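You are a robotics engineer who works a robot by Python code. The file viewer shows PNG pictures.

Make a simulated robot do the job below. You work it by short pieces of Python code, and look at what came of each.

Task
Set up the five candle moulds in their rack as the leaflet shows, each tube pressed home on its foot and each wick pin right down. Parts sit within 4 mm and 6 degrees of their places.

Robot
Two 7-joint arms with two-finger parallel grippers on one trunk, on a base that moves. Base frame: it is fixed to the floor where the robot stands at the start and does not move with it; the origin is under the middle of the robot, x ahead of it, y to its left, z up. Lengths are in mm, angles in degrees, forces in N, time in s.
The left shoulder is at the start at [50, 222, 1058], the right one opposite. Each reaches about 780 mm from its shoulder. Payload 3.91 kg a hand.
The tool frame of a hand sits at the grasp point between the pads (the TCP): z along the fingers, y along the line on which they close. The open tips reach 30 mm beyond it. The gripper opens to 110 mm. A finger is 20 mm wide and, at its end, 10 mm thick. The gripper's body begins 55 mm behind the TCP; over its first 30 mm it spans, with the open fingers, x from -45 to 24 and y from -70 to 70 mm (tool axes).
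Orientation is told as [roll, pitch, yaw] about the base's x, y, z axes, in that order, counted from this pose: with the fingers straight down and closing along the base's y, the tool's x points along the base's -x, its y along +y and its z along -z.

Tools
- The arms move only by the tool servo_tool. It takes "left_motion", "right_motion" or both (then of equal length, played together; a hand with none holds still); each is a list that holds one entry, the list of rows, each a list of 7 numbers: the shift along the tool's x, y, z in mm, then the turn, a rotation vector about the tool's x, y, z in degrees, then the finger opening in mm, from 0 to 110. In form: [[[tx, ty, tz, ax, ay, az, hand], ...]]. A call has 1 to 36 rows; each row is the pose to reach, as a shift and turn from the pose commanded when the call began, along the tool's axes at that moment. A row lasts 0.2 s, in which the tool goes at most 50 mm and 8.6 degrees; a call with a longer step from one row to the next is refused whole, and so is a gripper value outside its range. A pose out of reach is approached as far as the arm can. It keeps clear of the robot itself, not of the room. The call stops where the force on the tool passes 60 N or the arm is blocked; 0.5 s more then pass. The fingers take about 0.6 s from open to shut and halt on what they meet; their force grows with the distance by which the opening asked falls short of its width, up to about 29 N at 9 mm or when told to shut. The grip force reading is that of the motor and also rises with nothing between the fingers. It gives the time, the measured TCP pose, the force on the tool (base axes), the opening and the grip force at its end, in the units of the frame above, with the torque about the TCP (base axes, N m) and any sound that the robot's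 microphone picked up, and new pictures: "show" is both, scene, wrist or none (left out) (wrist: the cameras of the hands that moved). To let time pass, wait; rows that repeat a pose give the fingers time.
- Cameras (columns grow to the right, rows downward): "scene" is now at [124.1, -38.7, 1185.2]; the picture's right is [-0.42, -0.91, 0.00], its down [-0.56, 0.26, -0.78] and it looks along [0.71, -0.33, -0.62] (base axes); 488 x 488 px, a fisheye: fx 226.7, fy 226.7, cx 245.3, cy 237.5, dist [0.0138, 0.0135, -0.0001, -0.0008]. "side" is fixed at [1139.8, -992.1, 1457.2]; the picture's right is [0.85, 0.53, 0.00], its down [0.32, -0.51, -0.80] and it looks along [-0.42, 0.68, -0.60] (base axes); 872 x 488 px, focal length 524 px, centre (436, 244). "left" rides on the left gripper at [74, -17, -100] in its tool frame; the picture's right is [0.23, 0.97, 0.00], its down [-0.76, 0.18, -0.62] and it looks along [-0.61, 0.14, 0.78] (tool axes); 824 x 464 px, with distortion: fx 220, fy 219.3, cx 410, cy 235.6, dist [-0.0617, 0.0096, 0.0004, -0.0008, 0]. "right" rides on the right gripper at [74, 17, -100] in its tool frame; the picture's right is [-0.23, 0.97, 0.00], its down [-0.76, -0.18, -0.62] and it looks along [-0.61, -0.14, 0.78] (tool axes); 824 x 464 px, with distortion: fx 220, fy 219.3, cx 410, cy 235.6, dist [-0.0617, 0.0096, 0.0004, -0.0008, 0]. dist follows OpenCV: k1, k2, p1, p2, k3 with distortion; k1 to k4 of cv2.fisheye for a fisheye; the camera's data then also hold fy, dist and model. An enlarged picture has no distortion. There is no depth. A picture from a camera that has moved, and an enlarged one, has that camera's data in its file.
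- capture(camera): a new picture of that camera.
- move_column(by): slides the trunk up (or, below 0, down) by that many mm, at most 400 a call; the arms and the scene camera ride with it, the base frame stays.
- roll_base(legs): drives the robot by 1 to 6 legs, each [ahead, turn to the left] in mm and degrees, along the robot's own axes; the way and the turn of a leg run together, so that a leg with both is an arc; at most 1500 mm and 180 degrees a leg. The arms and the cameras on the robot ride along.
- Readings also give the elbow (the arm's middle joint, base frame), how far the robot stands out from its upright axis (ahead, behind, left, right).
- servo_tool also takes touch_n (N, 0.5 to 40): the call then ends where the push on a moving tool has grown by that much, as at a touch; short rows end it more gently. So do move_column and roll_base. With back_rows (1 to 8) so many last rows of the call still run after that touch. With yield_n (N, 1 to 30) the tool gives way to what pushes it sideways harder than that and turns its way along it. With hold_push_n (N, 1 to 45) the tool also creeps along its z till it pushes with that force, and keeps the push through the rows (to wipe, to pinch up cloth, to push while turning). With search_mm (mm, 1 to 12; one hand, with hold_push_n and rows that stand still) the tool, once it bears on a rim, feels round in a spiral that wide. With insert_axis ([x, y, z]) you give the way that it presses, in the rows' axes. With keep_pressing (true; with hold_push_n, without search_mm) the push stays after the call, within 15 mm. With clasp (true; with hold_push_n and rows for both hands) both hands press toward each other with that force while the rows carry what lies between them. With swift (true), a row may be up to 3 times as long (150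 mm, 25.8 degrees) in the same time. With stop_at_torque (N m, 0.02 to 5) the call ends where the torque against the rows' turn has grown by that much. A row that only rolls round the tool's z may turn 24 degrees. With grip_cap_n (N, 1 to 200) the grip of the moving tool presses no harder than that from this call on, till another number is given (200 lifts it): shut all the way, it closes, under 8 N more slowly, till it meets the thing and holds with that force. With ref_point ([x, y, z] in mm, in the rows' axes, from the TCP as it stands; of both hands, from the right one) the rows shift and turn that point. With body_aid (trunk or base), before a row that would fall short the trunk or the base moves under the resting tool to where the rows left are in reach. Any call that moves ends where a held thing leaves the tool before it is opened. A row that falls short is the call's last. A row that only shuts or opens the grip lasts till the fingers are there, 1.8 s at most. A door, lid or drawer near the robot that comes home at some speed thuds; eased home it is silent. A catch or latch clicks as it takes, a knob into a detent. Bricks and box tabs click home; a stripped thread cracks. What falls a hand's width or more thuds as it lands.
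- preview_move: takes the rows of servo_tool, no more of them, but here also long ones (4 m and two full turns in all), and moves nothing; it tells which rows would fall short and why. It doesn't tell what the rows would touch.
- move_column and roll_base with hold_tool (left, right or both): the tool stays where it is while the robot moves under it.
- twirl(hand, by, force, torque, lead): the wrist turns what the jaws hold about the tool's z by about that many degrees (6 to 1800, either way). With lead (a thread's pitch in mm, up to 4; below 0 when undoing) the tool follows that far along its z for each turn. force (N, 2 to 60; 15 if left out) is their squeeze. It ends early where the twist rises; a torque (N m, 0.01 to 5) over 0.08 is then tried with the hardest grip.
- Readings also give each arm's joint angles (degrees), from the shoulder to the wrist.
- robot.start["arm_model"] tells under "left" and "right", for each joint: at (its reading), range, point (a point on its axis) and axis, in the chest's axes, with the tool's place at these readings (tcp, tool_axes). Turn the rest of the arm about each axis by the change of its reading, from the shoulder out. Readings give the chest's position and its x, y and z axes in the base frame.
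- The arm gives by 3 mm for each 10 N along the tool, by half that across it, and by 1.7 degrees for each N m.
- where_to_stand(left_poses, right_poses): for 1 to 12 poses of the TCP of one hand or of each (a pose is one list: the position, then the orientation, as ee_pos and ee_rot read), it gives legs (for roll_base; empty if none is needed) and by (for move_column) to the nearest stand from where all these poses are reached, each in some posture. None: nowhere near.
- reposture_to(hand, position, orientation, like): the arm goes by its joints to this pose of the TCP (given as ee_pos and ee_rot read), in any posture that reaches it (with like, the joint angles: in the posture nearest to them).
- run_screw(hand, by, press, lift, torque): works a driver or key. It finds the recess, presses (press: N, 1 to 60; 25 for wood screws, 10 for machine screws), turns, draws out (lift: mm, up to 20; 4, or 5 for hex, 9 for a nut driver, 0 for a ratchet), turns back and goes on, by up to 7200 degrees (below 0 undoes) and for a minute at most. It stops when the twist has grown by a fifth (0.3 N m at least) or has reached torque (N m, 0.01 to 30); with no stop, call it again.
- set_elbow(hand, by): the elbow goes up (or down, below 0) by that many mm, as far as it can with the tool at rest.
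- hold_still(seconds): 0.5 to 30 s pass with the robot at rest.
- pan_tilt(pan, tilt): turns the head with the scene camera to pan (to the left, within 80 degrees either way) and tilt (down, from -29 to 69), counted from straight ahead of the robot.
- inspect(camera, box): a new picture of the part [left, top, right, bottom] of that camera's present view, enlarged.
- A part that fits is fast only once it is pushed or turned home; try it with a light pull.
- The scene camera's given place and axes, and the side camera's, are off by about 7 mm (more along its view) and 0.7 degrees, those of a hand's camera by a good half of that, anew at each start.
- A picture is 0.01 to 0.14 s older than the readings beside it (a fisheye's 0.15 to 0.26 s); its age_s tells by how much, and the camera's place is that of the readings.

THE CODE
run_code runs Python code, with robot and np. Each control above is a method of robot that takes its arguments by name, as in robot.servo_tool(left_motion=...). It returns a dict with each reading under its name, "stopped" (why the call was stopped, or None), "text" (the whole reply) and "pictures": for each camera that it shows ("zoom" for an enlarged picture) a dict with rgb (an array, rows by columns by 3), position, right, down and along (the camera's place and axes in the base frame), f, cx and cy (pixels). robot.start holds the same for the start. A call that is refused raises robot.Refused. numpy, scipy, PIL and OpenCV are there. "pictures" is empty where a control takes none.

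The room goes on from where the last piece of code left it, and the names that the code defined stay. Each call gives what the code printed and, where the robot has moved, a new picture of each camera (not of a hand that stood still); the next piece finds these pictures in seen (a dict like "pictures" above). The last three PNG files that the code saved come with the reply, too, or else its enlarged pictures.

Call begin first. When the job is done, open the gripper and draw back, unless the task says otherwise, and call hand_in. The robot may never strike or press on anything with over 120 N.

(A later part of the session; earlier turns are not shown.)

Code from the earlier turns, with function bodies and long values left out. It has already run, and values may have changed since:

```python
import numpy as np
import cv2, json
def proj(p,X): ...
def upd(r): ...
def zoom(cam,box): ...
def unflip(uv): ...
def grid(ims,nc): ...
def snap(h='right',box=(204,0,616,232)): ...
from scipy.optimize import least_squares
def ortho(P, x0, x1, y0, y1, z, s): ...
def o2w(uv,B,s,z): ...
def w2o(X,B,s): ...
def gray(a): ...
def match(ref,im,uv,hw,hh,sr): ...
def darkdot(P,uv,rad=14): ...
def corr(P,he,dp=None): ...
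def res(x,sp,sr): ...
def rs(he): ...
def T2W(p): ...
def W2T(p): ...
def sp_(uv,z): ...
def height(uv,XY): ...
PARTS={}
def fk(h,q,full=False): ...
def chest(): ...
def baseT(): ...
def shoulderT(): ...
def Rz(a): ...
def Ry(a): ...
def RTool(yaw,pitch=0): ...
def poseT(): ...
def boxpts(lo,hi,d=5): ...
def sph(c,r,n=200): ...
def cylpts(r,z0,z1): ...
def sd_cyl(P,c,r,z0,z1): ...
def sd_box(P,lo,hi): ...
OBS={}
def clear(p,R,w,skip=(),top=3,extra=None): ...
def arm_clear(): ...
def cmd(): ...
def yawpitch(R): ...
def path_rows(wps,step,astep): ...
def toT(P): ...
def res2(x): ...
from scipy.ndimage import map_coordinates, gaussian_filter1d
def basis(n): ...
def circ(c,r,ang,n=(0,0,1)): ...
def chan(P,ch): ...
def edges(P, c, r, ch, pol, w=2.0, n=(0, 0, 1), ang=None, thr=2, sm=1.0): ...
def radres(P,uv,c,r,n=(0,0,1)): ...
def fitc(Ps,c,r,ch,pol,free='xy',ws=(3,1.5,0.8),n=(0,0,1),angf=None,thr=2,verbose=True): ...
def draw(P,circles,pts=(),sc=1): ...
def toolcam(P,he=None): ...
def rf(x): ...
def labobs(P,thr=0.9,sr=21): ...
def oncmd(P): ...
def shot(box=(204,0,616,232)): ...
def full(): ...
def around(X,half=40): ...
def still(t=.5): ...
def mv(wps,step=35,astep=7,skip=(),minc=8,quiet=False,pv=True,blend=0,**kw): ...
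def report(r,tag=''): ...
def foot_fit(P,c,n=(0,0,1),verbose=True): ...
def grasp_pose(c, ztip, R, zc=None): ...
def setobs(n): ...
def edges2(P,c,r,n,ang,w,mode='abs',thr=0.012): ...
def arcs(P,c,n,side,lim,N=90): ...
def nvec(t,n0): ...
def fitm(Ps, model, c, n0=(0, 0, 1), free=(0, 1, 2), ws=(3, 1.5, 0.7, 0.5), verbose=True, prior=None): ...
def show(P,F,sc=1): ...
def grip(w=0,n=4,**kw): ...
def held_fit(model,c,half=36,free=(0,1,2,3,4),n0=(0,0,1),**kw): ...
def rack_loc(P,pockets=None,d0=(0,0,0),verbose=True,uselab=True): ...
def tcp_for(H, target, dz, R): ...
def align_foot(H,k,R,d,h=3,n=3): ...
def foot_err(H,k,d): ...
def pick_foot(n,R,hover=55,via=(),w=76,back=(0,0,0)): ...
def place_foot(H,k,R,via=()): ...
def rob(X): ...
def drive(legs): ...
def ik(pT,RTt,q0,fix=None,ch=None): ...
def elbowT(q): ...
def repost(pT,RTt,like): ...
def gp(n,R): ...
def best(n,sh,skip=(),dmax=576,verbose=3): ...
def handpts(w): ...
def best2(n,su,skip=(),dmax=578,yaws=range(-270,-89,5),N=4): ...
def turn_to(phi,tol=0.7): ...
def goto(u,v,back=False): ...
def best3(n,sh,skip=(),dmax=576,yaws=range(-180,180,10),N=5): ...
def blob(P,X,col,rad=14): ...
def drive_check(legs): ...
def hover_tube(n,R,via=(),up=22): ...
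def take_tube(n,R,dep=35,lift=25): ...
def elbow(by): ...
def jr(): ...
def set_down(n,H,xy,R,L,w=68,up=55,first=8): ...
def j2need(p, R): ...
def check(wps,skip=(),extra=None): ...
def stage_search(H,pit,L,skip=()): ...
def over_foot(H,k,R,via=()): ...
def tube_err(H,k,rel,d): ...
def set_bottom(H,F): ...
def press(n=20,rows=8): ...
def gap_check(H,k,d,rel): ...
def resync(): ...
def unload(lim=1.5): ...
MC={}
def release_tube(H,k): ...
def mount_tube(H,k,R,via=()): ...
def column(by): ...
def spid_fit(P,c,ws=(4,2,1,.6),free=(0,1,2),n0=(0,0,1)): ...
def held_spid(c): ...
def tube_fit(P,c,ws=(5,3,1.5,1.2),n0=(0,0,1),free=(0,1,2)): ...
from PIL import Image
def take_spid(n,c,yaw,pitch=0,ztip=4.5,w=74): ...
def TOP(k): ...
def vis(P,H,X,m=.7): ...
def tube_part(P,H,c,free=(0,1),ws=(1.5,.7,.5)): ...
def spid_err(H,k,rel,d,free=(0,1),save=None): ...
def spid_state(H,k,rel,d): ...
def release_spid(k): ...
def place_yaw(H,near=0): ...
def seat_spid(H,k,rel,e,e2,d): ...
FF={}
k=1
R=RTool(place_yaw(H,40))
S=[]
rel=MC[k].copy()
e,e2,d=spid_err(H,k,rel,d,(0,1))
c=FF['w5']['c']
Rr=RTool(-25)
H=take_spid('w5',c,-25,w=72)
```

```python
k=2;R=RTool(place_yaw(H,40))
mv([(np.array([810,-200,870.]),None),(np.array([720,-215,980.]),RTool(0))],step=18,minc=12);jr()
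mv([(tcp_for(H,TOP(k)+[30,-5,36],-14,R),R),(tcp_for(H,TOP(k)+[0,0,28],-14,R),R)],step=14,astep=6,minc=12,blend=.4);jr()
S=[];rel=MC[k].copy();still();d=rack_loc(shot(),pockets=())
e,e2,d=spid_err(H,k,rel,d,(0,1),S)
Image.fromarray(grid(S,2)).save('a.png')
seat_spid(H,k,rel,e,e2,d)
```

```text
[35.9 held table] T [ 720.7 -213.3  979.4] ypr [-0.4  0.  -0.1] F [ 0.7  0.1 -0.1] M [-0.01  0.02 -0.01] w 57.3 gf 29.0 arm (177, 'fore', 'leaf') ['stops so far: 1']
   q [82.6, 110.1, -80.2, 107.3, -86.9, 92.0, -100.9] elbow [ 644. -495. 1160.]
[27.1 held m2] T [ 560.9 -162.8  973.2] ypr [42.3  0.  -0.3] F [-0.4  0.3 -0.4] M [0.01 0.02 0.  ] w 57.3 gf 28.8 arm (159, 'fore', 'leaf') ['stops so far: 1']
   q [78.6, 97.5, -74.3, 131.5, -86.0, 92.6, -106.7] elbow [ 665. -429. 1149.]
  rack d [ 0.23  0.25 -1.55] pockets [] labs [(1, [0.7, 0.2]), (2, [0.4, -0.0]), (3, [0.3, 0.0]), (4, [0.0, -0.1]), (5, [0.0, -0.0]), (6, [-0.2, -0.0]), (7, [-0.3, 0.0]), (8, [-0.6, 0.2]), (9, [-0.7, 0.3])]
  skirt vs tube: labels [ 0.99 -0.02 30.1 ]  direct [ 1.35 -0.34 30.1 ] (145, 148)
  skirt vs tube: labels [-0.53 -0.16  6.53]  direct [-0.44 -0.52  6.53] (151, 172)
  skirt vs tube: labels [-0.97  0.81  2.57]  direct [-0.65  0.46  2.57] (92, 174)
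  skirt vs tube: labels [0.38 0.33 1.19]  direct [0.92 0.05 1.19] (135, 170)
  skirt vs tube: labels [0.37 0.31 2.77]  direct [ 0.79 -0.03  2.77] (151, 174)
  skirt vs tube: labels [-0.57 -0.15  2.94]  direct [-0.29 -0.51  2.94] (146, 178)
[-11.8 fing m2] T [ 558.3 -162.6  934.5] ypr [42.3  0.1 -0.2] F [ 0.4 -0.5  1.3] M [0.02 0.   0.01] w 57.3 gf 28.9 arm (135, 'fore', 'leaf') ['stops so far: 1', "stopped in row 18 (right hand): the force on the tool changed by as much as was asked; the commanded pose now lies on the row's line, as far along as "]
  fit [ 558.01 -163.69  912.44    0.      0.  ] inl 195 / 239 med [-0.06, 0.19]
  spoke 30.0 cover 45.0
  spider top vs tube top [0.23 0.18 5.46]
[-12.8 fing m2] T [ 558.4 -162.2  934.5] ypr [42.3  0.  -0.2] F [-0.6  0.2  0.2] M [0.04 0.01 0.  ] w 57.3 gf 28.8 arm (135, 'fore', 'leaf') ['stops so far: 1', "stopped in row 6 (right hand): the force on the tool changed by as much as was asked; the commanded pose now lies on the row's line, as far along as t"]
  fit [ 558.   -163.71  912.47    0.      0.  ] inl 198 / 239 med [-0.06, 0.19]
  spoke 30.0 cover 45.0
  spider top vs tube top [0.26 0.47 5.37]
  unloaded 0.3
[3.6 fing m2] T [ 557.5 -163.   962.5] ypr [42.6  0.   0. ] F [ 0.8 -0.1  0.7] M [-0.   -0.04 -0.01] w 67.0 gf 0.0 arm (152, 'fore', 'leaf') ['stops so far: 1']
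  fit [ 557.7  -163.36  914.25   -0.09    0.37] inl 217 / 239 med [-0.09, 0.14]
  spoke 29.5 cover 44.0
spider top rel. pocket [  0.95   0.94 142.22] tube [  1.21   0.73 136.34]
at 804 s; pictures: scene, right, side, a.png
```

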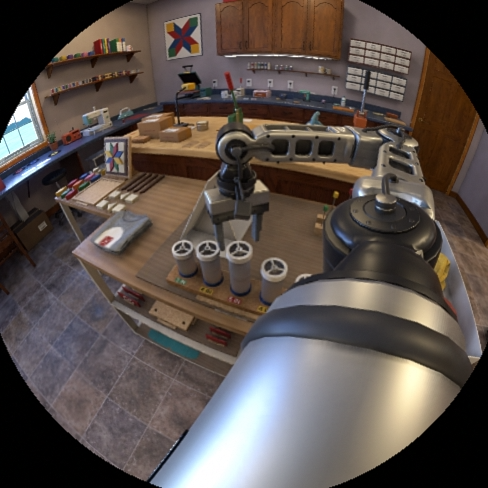

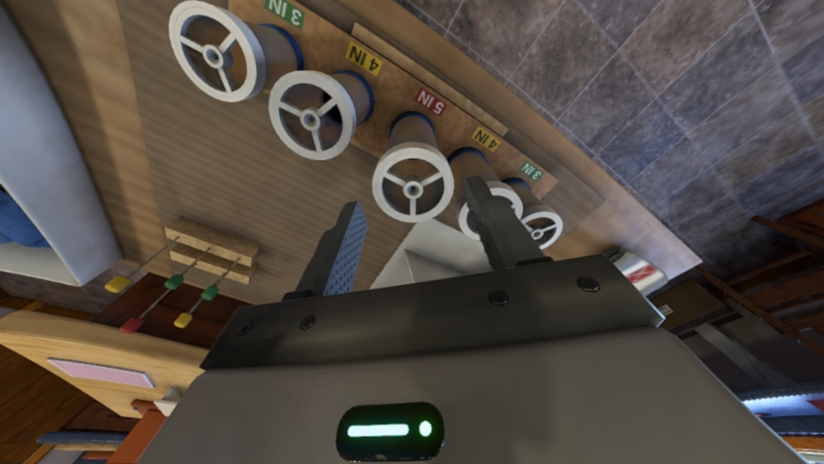

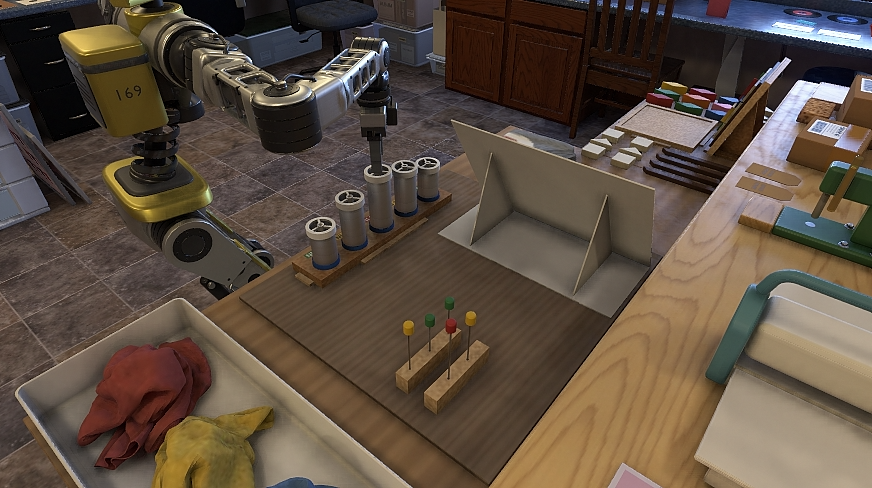

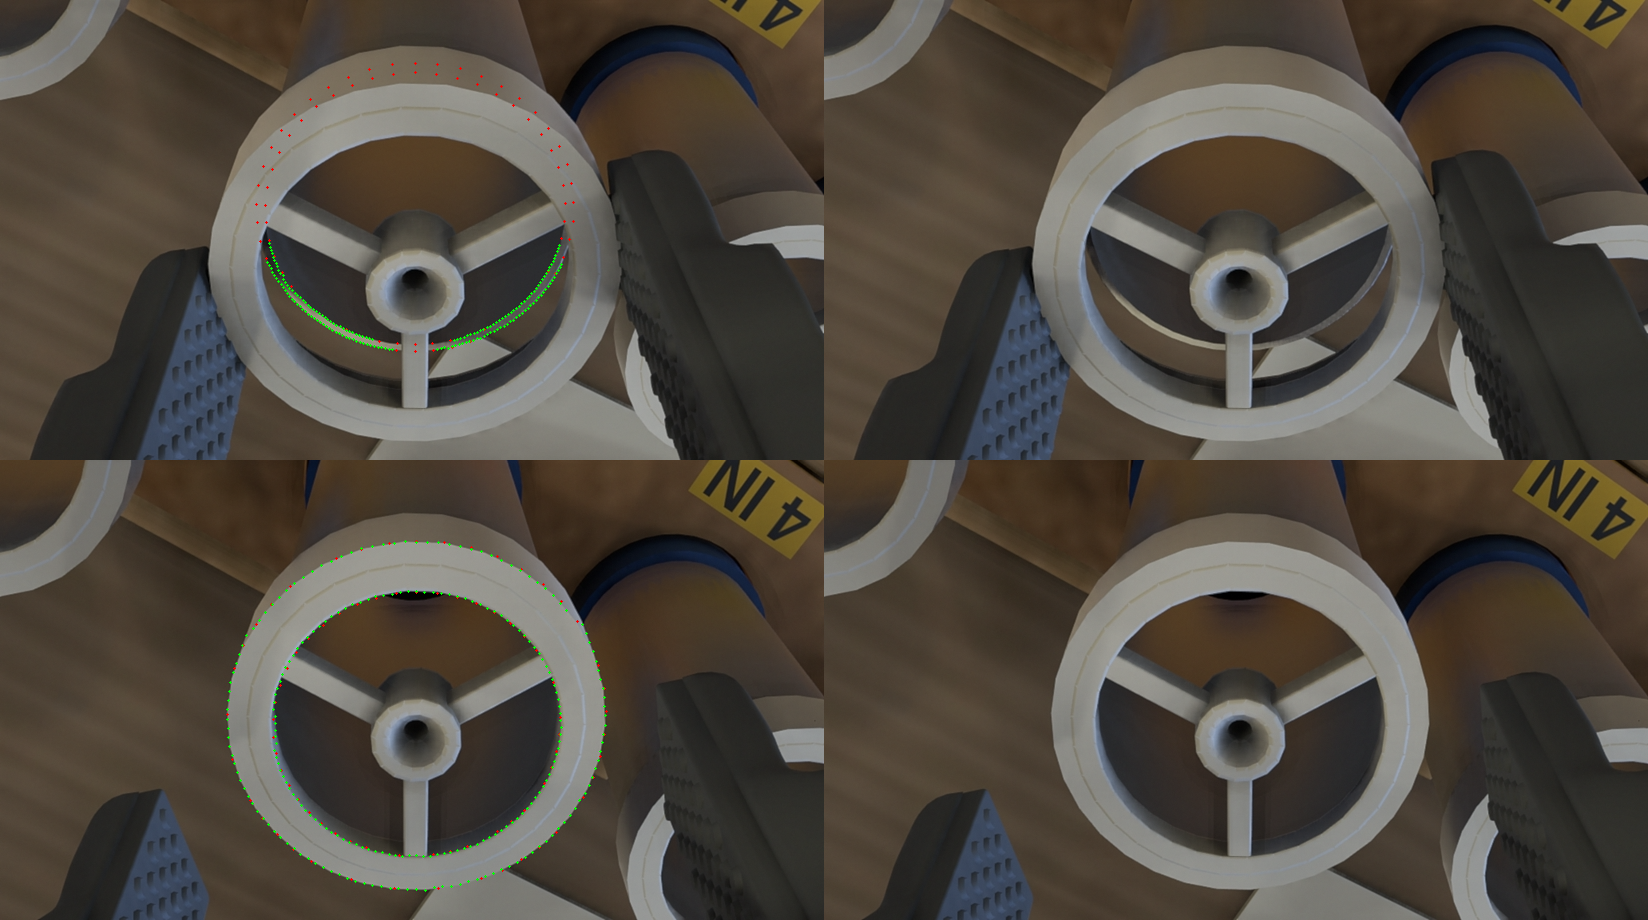

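```python
print([(j['range']) for j in robot.start['arm_model']['right']['joints']] if 'joints' in robot.start['arm_model']['right'] else robot.start['arm_model']['right'])
mv([(np.array([557,-165,995.]),None,50),(np.array([700,-240,995.]),RTool(10,-5),36)],step=20,minc=10,blend=.4);jr()
column(60)
R=RTool(0,-10);c=PARTS['pG2'].copy()
mv([(grasp_pose(c,c[2]+75,R,c[2]+75)-[12,0,0],R,36),(grasp_pose(c,c[2]+22,R,c[2]-6),R,36)],step=16,minc=10,blend=.4);jr()
still();P=around([c,c-[0,0,90]],16);P2=around(c,14)
Image.fromarray(grid([P['rgb'],P2['rgb']],2)).save('a.png')
```

```text
{'at': [-11.21, 119.1, 26.59, 117.58, -58.63, 88.01, -143.32], 'range': [[-66.0, 170.0], [-23.0, 147.0], [-147.0, 147.0], [2.0, 144.0], [-164.0, 164.0], [-115.0, 115.0], [-172.0, 172.0]], 'point': [[50.0, -157.8, 0.0], [50.0, -222.2, 0.0], [58.4, -300.3, 42.6], [97.2, -477.9, 146.2], [181.5, -436.3, 153.3], [338.4, -319.4, 146.5], [338.4, -319.3, 91.5]], 'axis': [[0.0, -1.0, 0.0], [-0.9809, 0.0, 0.1944], [0.0946, -0.8738, 0.477], [-0.2871, 0.4349, 0.8535], [0.8012, 0.5974, -0.0349], [-0.5978, 0.8017, 0.0005], [-0.0005, 0.0002, -1.0]], 'slides': [False, False, False, False, False, False, False], 'tcp': [338.3, -319.3, -43.5], 'tool_axes': [[-1.0, -0.0005, 0.0005], [-0.0005, 1.0, 0.0002], [-0.0005, 0.0002, -1.0]]}
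[23.8 fing m2] T [ 698.9 -240.5  993.4] ypr [ 9.9 -4.8  0. ] F [-0.9 -1.  -0.3] M [-0.    0.01 -0.03] w 36.2 gf 0.0 arm (207, 'fore', 'leaf') ['stops so far: 1']
   q [78.1, 117.9, -74.5, 117.9, -87.3, 90.3, -107.8] elbow [ 626. -524. 1170.]
col T [ 699.5 -240.1 1052.9] ypr [10.1 -4.8 -0.1] F [0.1 0.  0.1] M [-0.03 -0.03 -0.01] w 36.2 gf 0.0 arm (249, 'fore', 'leaf') ['stops so far: 1']
  shoulder [ 375. -368. 1199.]
[22.4 fing pG2] T [ 871.3 -331.4  921.9] ypr [ -0.3 -10.3   0. ] F [ 0.1 -0.7 -0.5] M [0.01 0.   0.01] w 36.2 gf 0.0 arm (174, 'fore', 'pR') ['stops so far: 1']
   q [78.0, 114.0, -101.8, 80.4, -89.1, 61.6, -130.8] elbow [ 635. -511. 1214.]
at 812 s; pictures: scene, right, left, side, a.png
```

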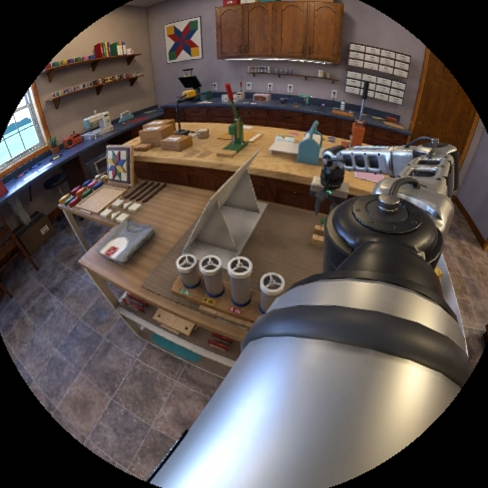

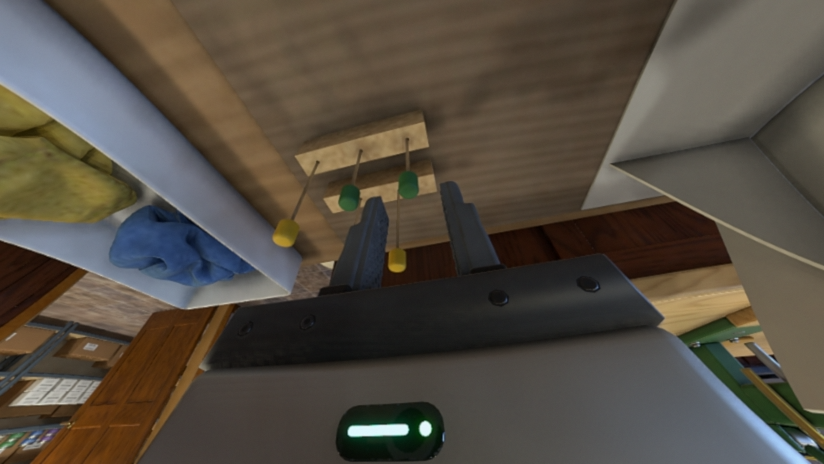

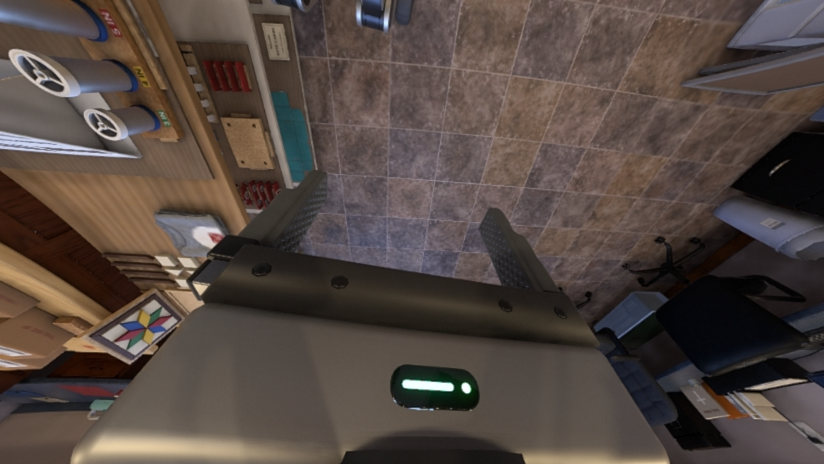

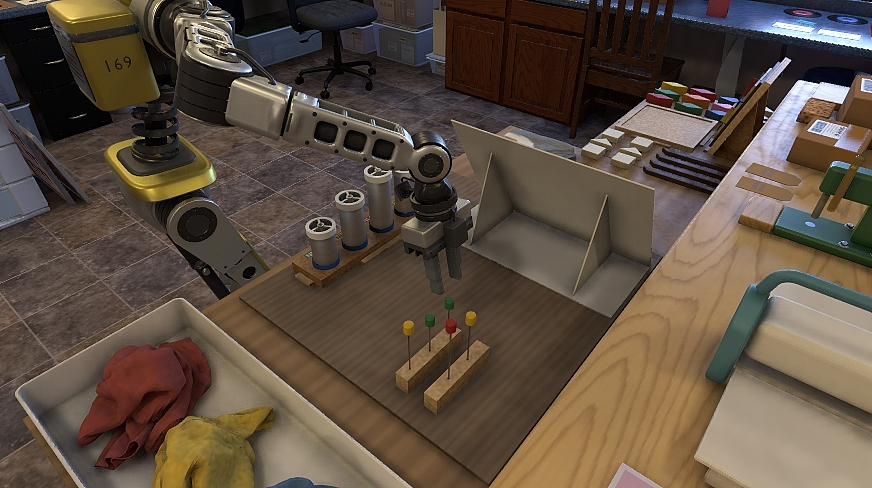

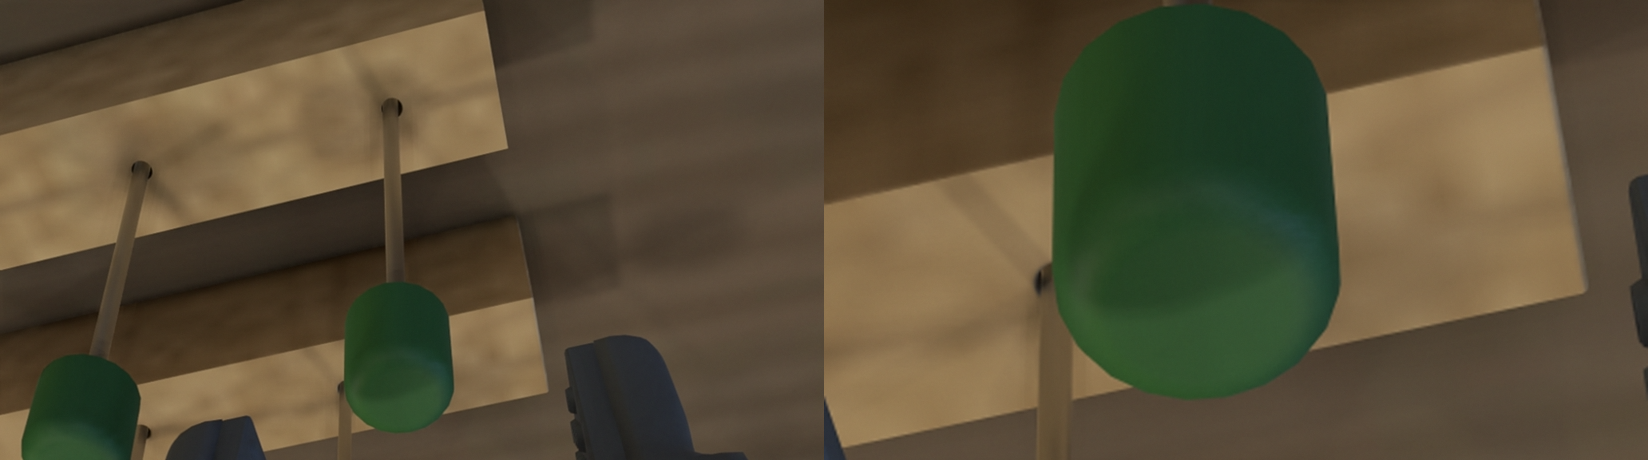

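```python
def colmask(P,col):
    im=cv2.GaussianBlur(P['rgb'].astype(np.float32),(0,0),1.0)+4;r_,g_,b_=im[...,0],im[...,1],im[...,2]
    return {'G':np.log(g_/r_)-.15,'R':np.log(r_/g_)-.62,'Y':np.minimum(np.log(g_/b_)-.8,3*(np.log(g_/r_)+.55))}[col]
def head_contour(P,X,col,N=160):
    s=colmask(P,col);m=cv2.morphologyEx((s>0).astype(np.uint8),cv2.MORPH_OPEN,np.ones((5,5)))
    n_,lab,st,cen=cv2.connectedComponentsWithStats(m);uv=proj(P,X)
    i=min([i for i in range(1,n_) if st[i,4]>300],key=lambda i:np.linalg.norm(cen[i]-uv))
    C=max(cv2.findContours((lab==i).astype(np.uint8),cv2.RETR_EXTERNAL,cv2.CHAIN_APPROX_NONE)[0],key=len)[:,0].astype(float)
    Cs=gaussian_filter1d(C,5,axis=0,mode='wrap');T=np.roll(Cs,-2,0)-np.roll(Cs,2,0);T/=np.linalg.norm(T,axis=1)[:,None]+1e-9;Nn=T[:,::-1]*[1,-1]
    idx=np.linspace(0,len(C),N,endpoint=False).astype(int);Cs,Nn=Cs[idx],Nn[idx]
    g=cv2.GaussianBlur(P['rgb'].astype(np.float32),(0,0),1.2);t=np.linspace(-6,6,49);Q=Cs[:,None]+Nn[:,None]*t[None,:,None]
    V=np.stack([map_coordinates(g[...,k],[Q[...,1],Q[...,0]],order=1,mode='nearest') for k in range(3)],-1)
    D=np.linalg.norm(np.gradient(gaussian_filter1d(V,3,axis=1,mode='nearest'),axis=1),axis=2);j=D.argmax(1)
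    ok=(j>2)&(j<46)&(Cs[:,0]>7)&(Cs[:,1]>7)&(Cs[:,0]<m.shape[1]-8)&(Cs[:,1]<m.shape[0]-8)
    return Q[np.arange(N),j][ok]
def rays(P,uv):
    uv=np.atleast_2d(uv);D=np.outer((uv[:,0]-P['cx'])/P['f'],P['right'])+np.outer((uv[:,1]-P['cy'])/P['f'],P['down'])+P['along'];return D/np.linalg.norm(D,axis=1)[:,None]
def head_res(P,uv,c,n,r,h,ch):
    D=rays(P,uv);o=np.array(P['position']);t0=D@(c-n*h/2-o);t=t0[:,None]+np.linspace(-16,16,257)[None]
    Q=o+D[:,None]*t[...,None]-c;z=Q@n;rr=np.linalg.norm(Q-z[...,None]*n,axis=2)
    s=np.maximum.reduce([rr-r,z,-h-z,(rr-r+z+ch)/2**.5]);return s.min(1)
c=PARTS['pG2'].copy();V=[P2];Vh=[P]
for dp in([-45,0,-10],[0,45,0]):
    mv([(cmd()[0]+dp,None)],step=12,minc=8,blend=.4);still();V.append(around(c-[0,0,8],17));Vh.append(around([c,c-[0,0,90]],16))
CS=[head_contour(Q,c-[0,0,8],'G') for Q in V]
f=lambda x:np.concatenate([head_res(Q,uv,x[:3],nvec(x[6:8],(0,0,1)),*x[3:6]) for Q,uv in zip(V,CS)])
s_=least_squares(f,np.r_[c,8,20,1.5,0,0],loss='cauchy',f_scale=.3,diff_step=None,x_scale=1);print(s_.x.round(2),np.abs(s_.fun).mean())
for Q,uv in zip(V,CS):
    s2=least_squares(lambda x:head_res(Q,uv,x[:3],np.array([0,0,1.]),x[3],x[4],x[5]).tolist()+[.1*(x[2]-s_.x[2])],s_.x[:6],loss='cauchy',f_scale=.2);print(s2.x.round(2),np.abs(s2.fun).mean().round(3))
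Image.fromarray(grid([draw(Q,[],uv) for Q,uv in zip(V,CS)]+[Vh[1]['rgb']],2)).save('a.png')
```

```text
[22.2 fing pG2] T [ 825.2 -332.9  911.5] ypr [ -0.2 -10.4  -0.1] F [-0.   0.9  0.1] M [-0.03  0.04  0.01] w 36.2 gf 0.0 arm (188, 'fore', 'pY1') ['stops so far: 1']
[34.8 fing pG2] T [ 827.2 -288.   911.6] ypr [ -0.2 -10.2  -0.1] F [ 0.3 -0.7  0.1] M [-0.01 -0.02  0.02] w 36.2 gf 0.1 arm (196, 'fore', 'pG2') ['stops so far: 1']
[ 868.8  -333.17  888.8     6.67   21.   -243.66    1.14    0.28] 0.6350615120467354
[ 785.5  -317.76 1002.24    0.04   12.1  -243.66] 0.077
[ 739.91 -317.85 1001.31    0.04    9.16 -243.66] 0.076
[ 852.43 -326.6   890.      6.63   20.05 -243.66] 0.44
at 816 s; pictures: scene, right, side, a.png
```

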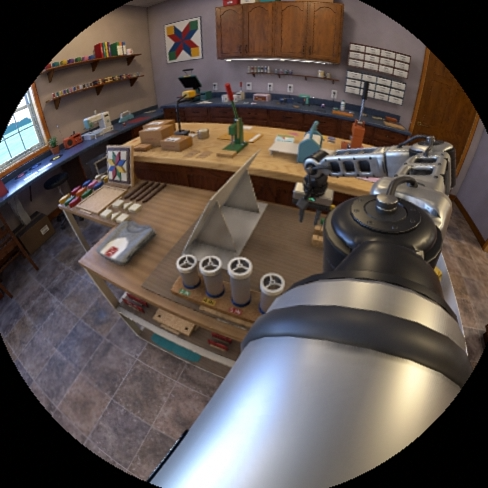

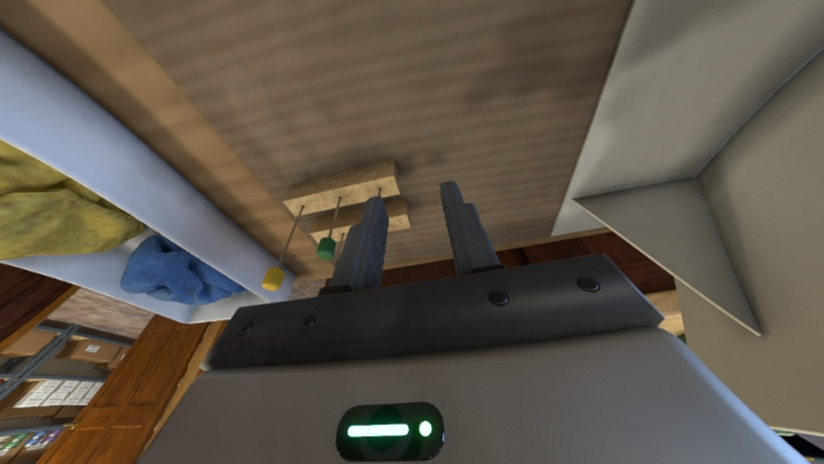

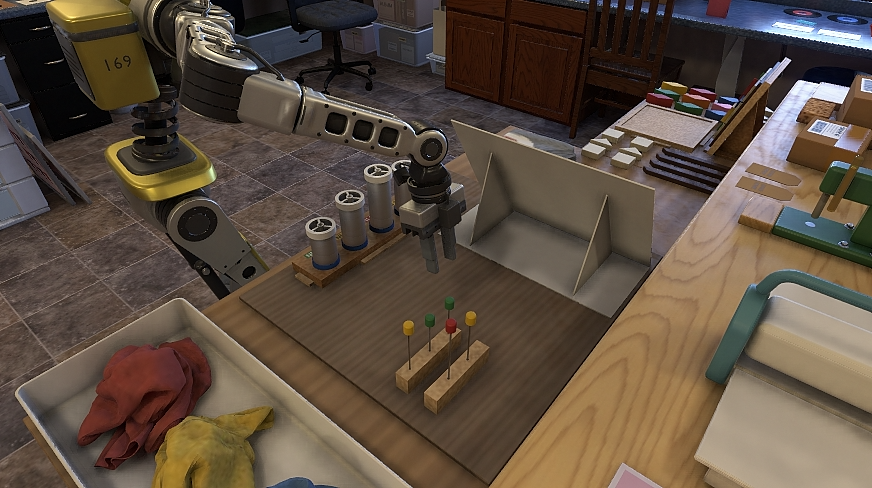

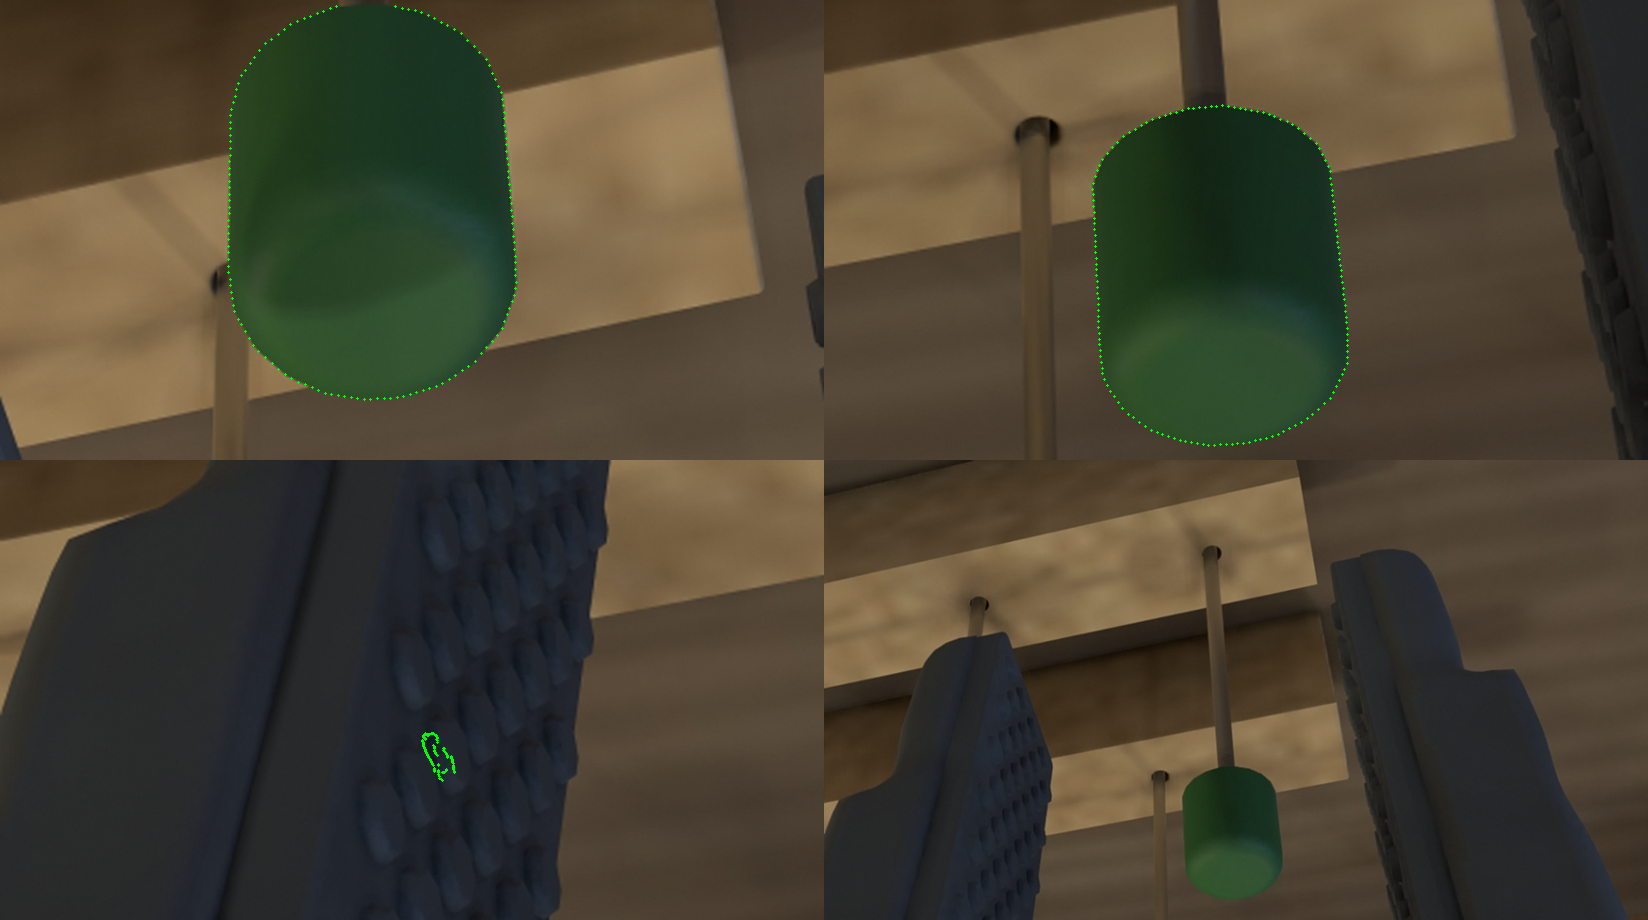

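```python
def colmask(P,col):
    im=cv2.GaussianBlur(P['rgb'].astype(np.float32),(0,0),1.0)+4;r_,g_,b_=im[...,0],im[...,1],im[...,2]
    return {'G':np.minimum(np.log(g_/r_)-.15,np.log(g_/b_)-.05),'R':np.log(r_/g_)-.62,'Y':np.minimum(np.log(g_/b_)-.8,3*(np.log(g_/r_)+.55))}[col]
mv([(np.array([900,-335,950.]),None)],step=14,minc=8,blend=.4);still();V=V[:2]+[around(c-[0,0,8],19)]
CS=[head_contour(Q,c-[0,0,8],'G') for Q in V]
f=lambda x:np.concatenate([head_res(Q,uv,x[:3],nvec(x[6:8],(0,0,1)),*x[3:6]) for Q,uv in zip(V,CS)])
s_=least_squares(f,np.r_[c,8.3,20,1.5,0,0],loss='soft_l1',f_scale=.3,bounds=(np.r_[c-12,6,14,.3,-5,-5],np.r_[c+12,11,28,4,5,5]));print(s_.x.round(2),np.abs(s_.fun).mean())
for Q,uv in zip(V,CS):
    s2=least_squares(lambda x:np.r_[head_res(Q,uv,x[:3],np.array([0,0,1.]),x[3],x[4],x[5]),3*(x[2]-s_.x[2])],s_.x[:6],loss='soft_l1',f_scale=.2,bounds=(np.r_[c-12,6,14,.3],np.r_[c+12,11,28,4]));print(s2.x.round(2),np.abs(s2.fun).mean().round(3))
Image.fromarray(grid([draw(Q,[],uv) for Q,uv in zip(V,CS)],2)).save('a.png')
```

```text
[26.2 fing pG2] T [ 899.7 -334.5  951.7] ypr [ -0.2 -10.1  -0. ] F [ 0.3 -0.9 -0.7] M [-0.04 -0.02  0.  ] w 36.2 gf 0.1 arm (189, 'fore', 'pR') ['stops so far: 1']
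[ 884.01 -335.92  869.86    7.84   17.05    1.92   -1.71   -0.43] 0.24132340107070102
[ 884.11 -336.02  869.86    7.78   16.87    1.84] 0.059
[ 884.29 -335.15  869.86    7.81   16.92    1.91] 0.057
[ 884.44 -336.05  869.86    7.82   17.1     2.  ] 0.052
at 818 s; pictures: scene, right, side, a.png
```

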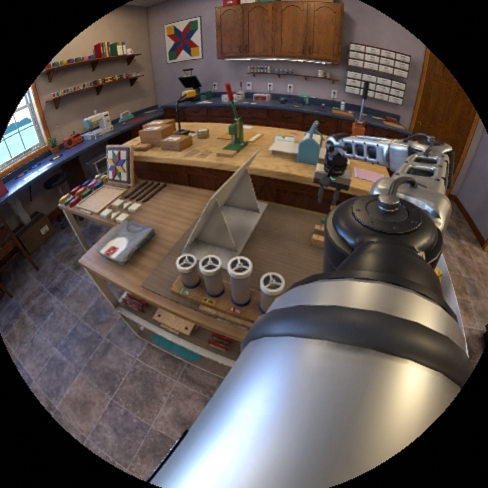

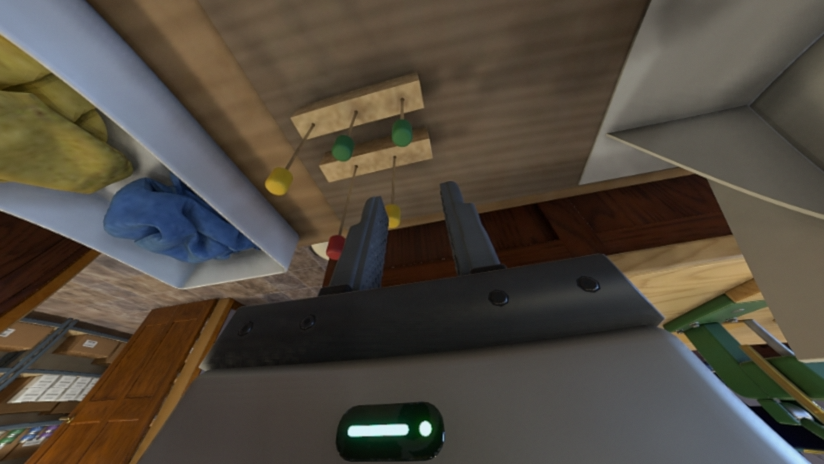

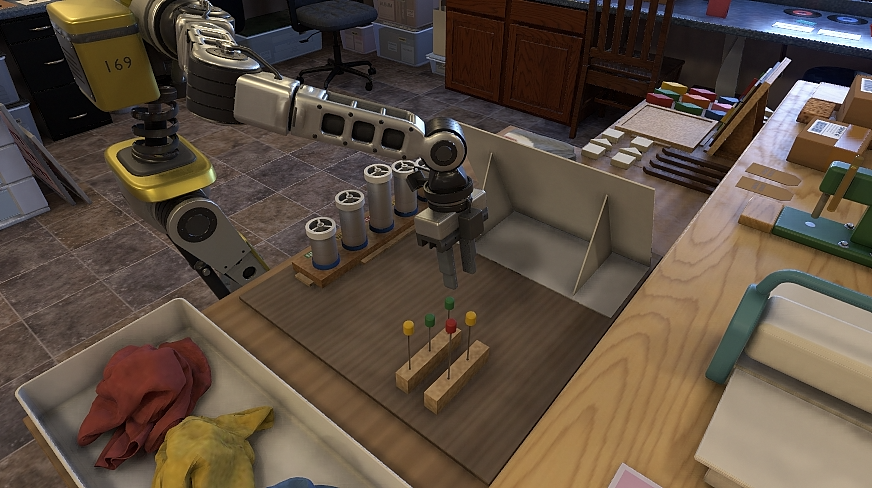

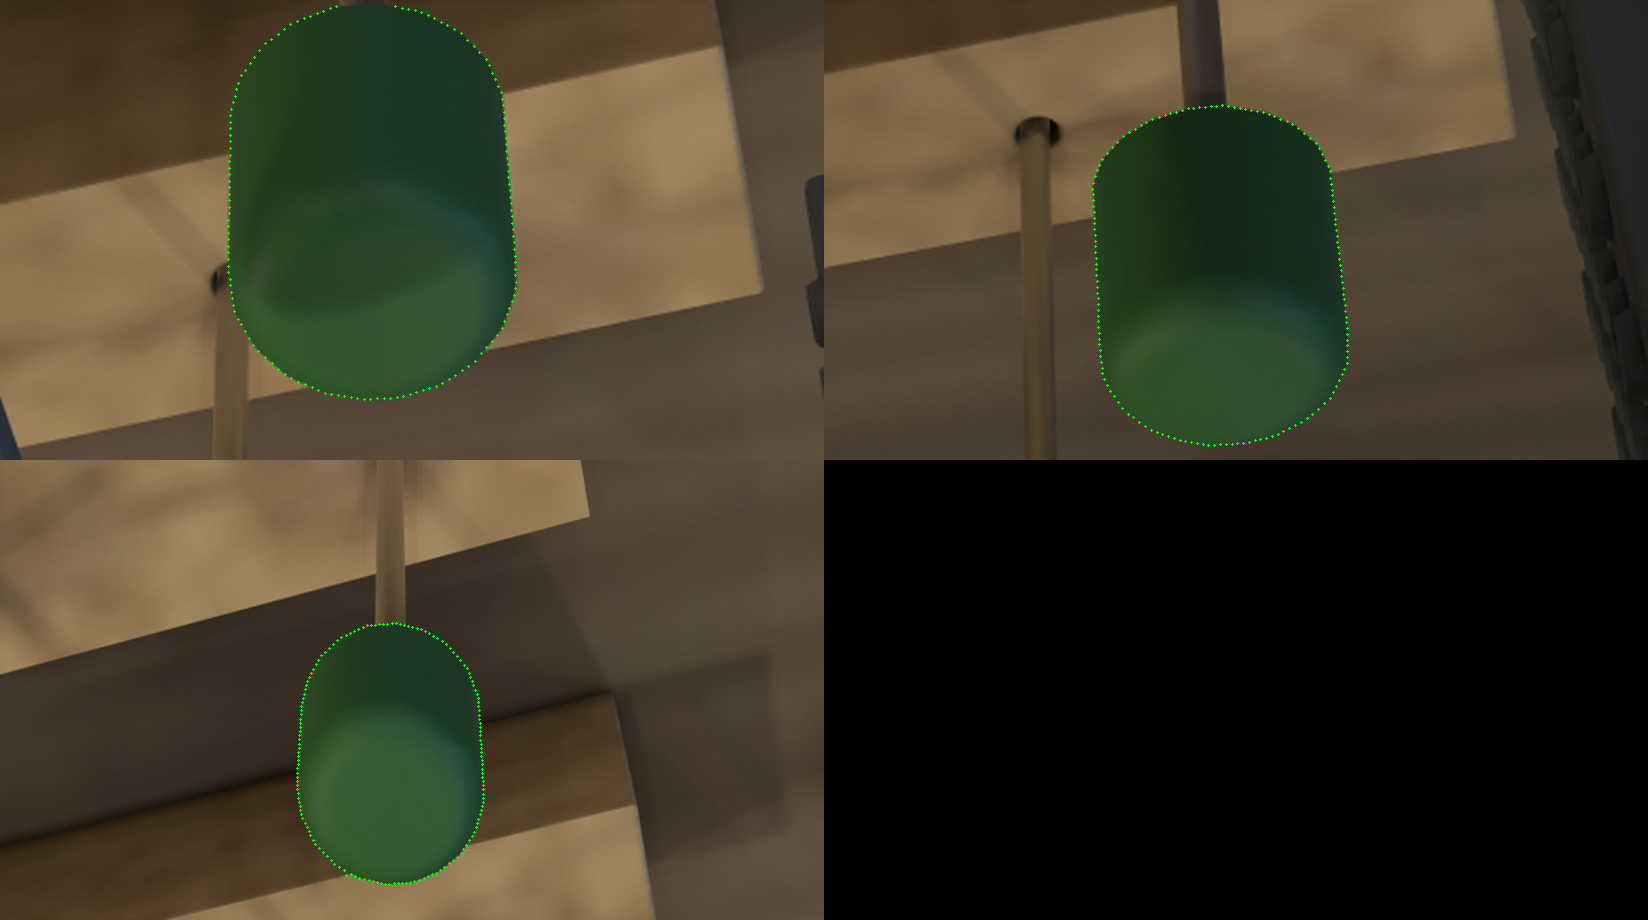

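```python
HR,HH,HC=7.8,17.0,1.9
def head_fit(P,c,col,n=(0,0,1),zfix=False,keep=None):
    n=np.array(n,float);c=np.array(c,float);uv=head_contour(P,c-8*n,col)
    if keep is not None: uv=uv[keep(uv)]
    f=lambda x:np.r_[head_res(P,uv,x,n,HR,HH,HC),(x[2]-c[2])*(5 if zfix else .02)]
    s_=least_squares(f,c,loss='soft_l1',f_scale=.3,bounds=(c-15,c+15));s_=least_squares(f,s_.x,loss='cauchy',f_scale=.1,bounds=(c-15,c+15))
    print('  head',s_.x.round(2),'inl',int((abs(s_.fun)<.15).sum()),'/',len(uv));return dict(c=s_.x,uv=uv,P=P)
def hole_fit(P,h,z=782.):
    # darkest ring-shaped patch near h on the block's top
    xs=np.arange(-6,6.01,.1);U,W=np.meshgrid(xs,xs,indexing='ij');X=np.c_[h[0]+U.ravel(),h[1]+W.ravel(),np.full(U.size,z)]
    uv=proj(P,X);g=map_coordinates(P['rgb'].mean(2),[uv[:,1],uv[:,0]],order=1).reshape(U.shape)
    dk=np.clip(.62*np.median(g)-g,0,None);i,j=np.nonzero(dk>.25*dk.max())
    v=(xs[j].min()+xs[j].max())/2;ends=(xs[j]<xs[j].min()+.7)|(xs[j]>xs[j].max()-.7);u=xs[i][ends].mean()
    o=np.array([h[0]+u,h[1]+v,z]);print('  hole',o.round(2),'width',(xs[j].max()-xs[j].min()).round(1));return o
HOLE=dict(pR=(943.3,-408.4),pY2=(943.4,-358.2),pY1=(883.2,-434.3),pG1=(882.2,-383),pG2=(882.6,-333.1))
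def look_pin(n,c):
    still();P=around(c-[0,0,8],19);F=head_fit(P,c,n[1]);Ph=around([*HOLE[n],782],14);h=hole_fit(Ph,HOLE[n])
    Image.fromarray(grid([draw(P,[],F['uv']),draw(Ph,[(h,2.2)])],2)).save('a.png');return F['c'],h
n='pG2';c=np.array([884.3,-335.7,869.9]);PARTS[n]=c.copy();setobs(n);R=RTool(0,-10)
mv([(grasp_pose(c+[0,1.5,0],c[2]+9,R,c[2]-8),R,32)],step=10,minc=4,blend=.4)
c,h=look_pin(n,c)
```

```text
[9.4 fing pG2] T [ 874.  -333.7  907.6] ypr [  0.3 -10.1   0.4] F [-0.2 -0.1 -0.3] M [-0.    0.03  0.  ] w 32.4 gf 0.0 arm (160, 'fore', 'pR') ['stops so far: 1']
  head [ 884.64 -336.08  869.72] inl 155 / 160
  hole [ 884.19 -334.7   782.  ] width 4.0
at 820 s; pictures: scene, right, side, a.png
```

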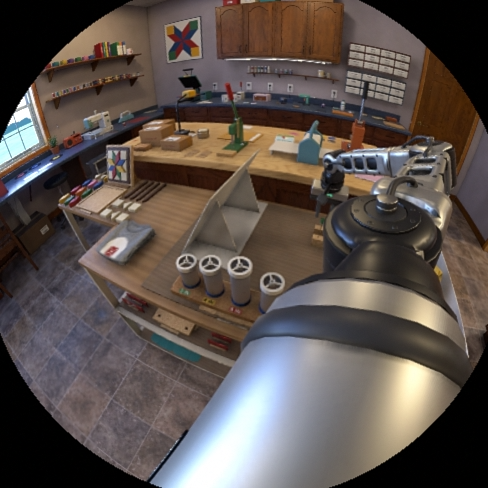

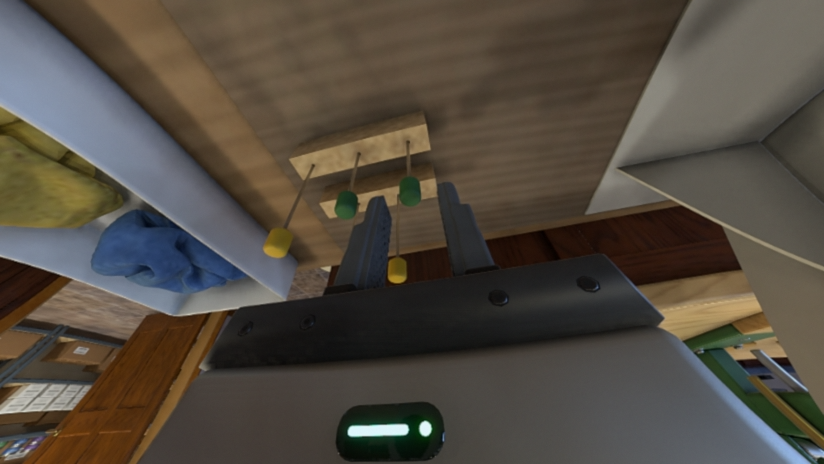

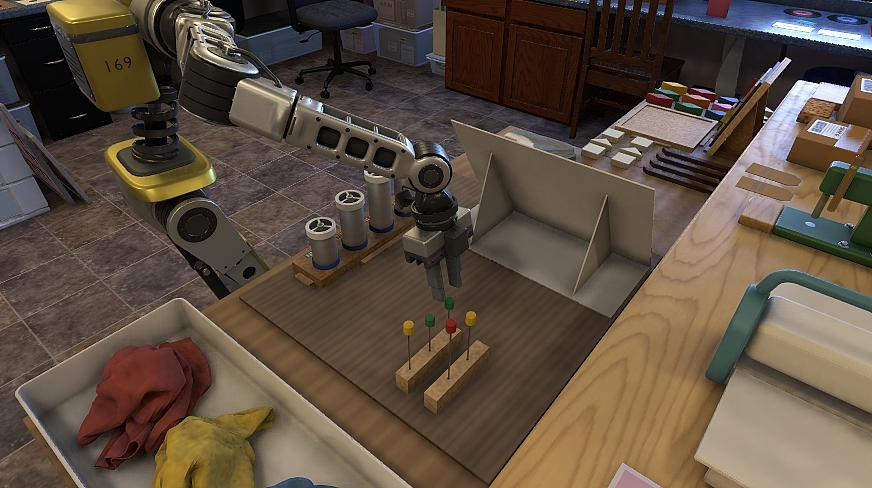

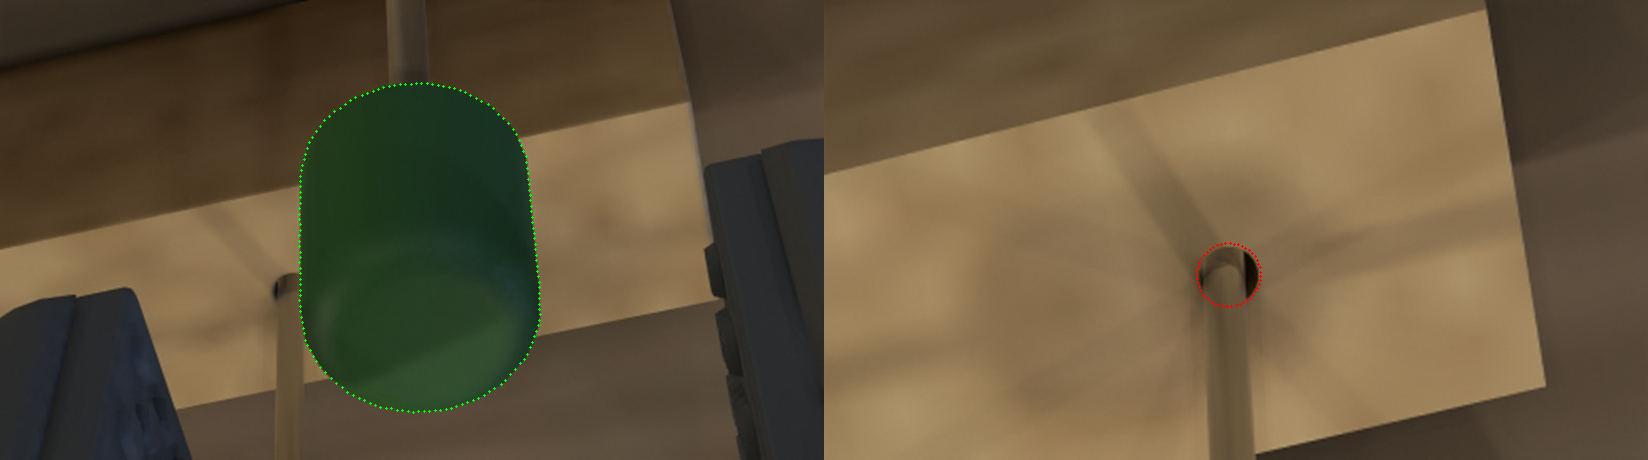

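```python
def take_pin(n,c,h,R,lift=50):
    t=np.array([(c[0]+h[0])/2,h[1]+.15*(c[1]-h[1]),c[2]])
    r=mv([(grasp_pose(t,c[2]-13.5,R,c[2]-8),R)],step=3,minc=3,skip=(n,),touch_n=3);assert not r['stopped']
    del OBS[n];r=grip(0,n=7,grip_cap_n=12);assert 12<r['right_width']<17.5
    p,R=cmd();ct=R.T@(t-p)
    r=mv([(cmd()[0]+[0,0,30],None)],step=2.5,minc=3,touch_n=4);assert not r['stopped']
    mv([(cmd()[0]+[0,0,lift-30],None)],step=6,minc=3)
    return ct
ct=take_pin(n,c,h,R)
still();p,R=cmd();c1=p+R@ct
P=around([c1,c1-[0,0,120]],12);Pt=around(c1-[0,0,112],14);P2=around(c1-[0,0,8],19)
Sd=toT(robot.capture(camera='side')['pictures']['side']);uv=proj(Sd,np.array([c1,c1-[0,0,130]]));m=uv.mean(0)
Sz=toT(zoom('side',(m[0]-73,m[1]-41,m[0]+73,m[1]+41)))
Image.fromarray(grid([P['rgb'],Pt['rgb'],P2['rgb'],Sz['rgb']],2)).save('a.png')
```

```text
[9.7 fing pG1] T [ 882.  -336.   885.1] ypr [-0.1 -9.9 -0.1] F [ 0.7 -0.6  0. ] M [0.   0.   0.02] w 32.4 gf 0.1 arm (138, 'fore', 'pR') ['stops so far: 1']
[25.7 fing pG1] T [ 882. -336.  885.] ypr [-0.1 -9.9 -0.1] F [-0.   0.2  0.9] M [0.01 0.03 0.02] w 14.9 gf 10.6 arm (138, 'fore', 'pR') ['stops so far: 1']
[28.8 fing pG1] T [ 881.2 -336.1  916.1] ypr [-0.1 -9.9 -0.1] F [ 0.3 -0.1  0. ] M [ 0.   -0.02  0.02] w 14.9 gf 10.8 arm (165, 'fore', 'pR') ['stops so far: 1']
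[38.9 fing pG1] T [ 881.8 -336.   936.1] ypr [-0.1 -9.9 -0.1] F [ 0.3 -0.3 -0.7] M [0.01 0.04 0.01] w 14.9 gf 10.4 arm (181, 'fore', 'pR') ['stops so far: 1']
at 829 s; pictures: scene, right, side, a.png
```

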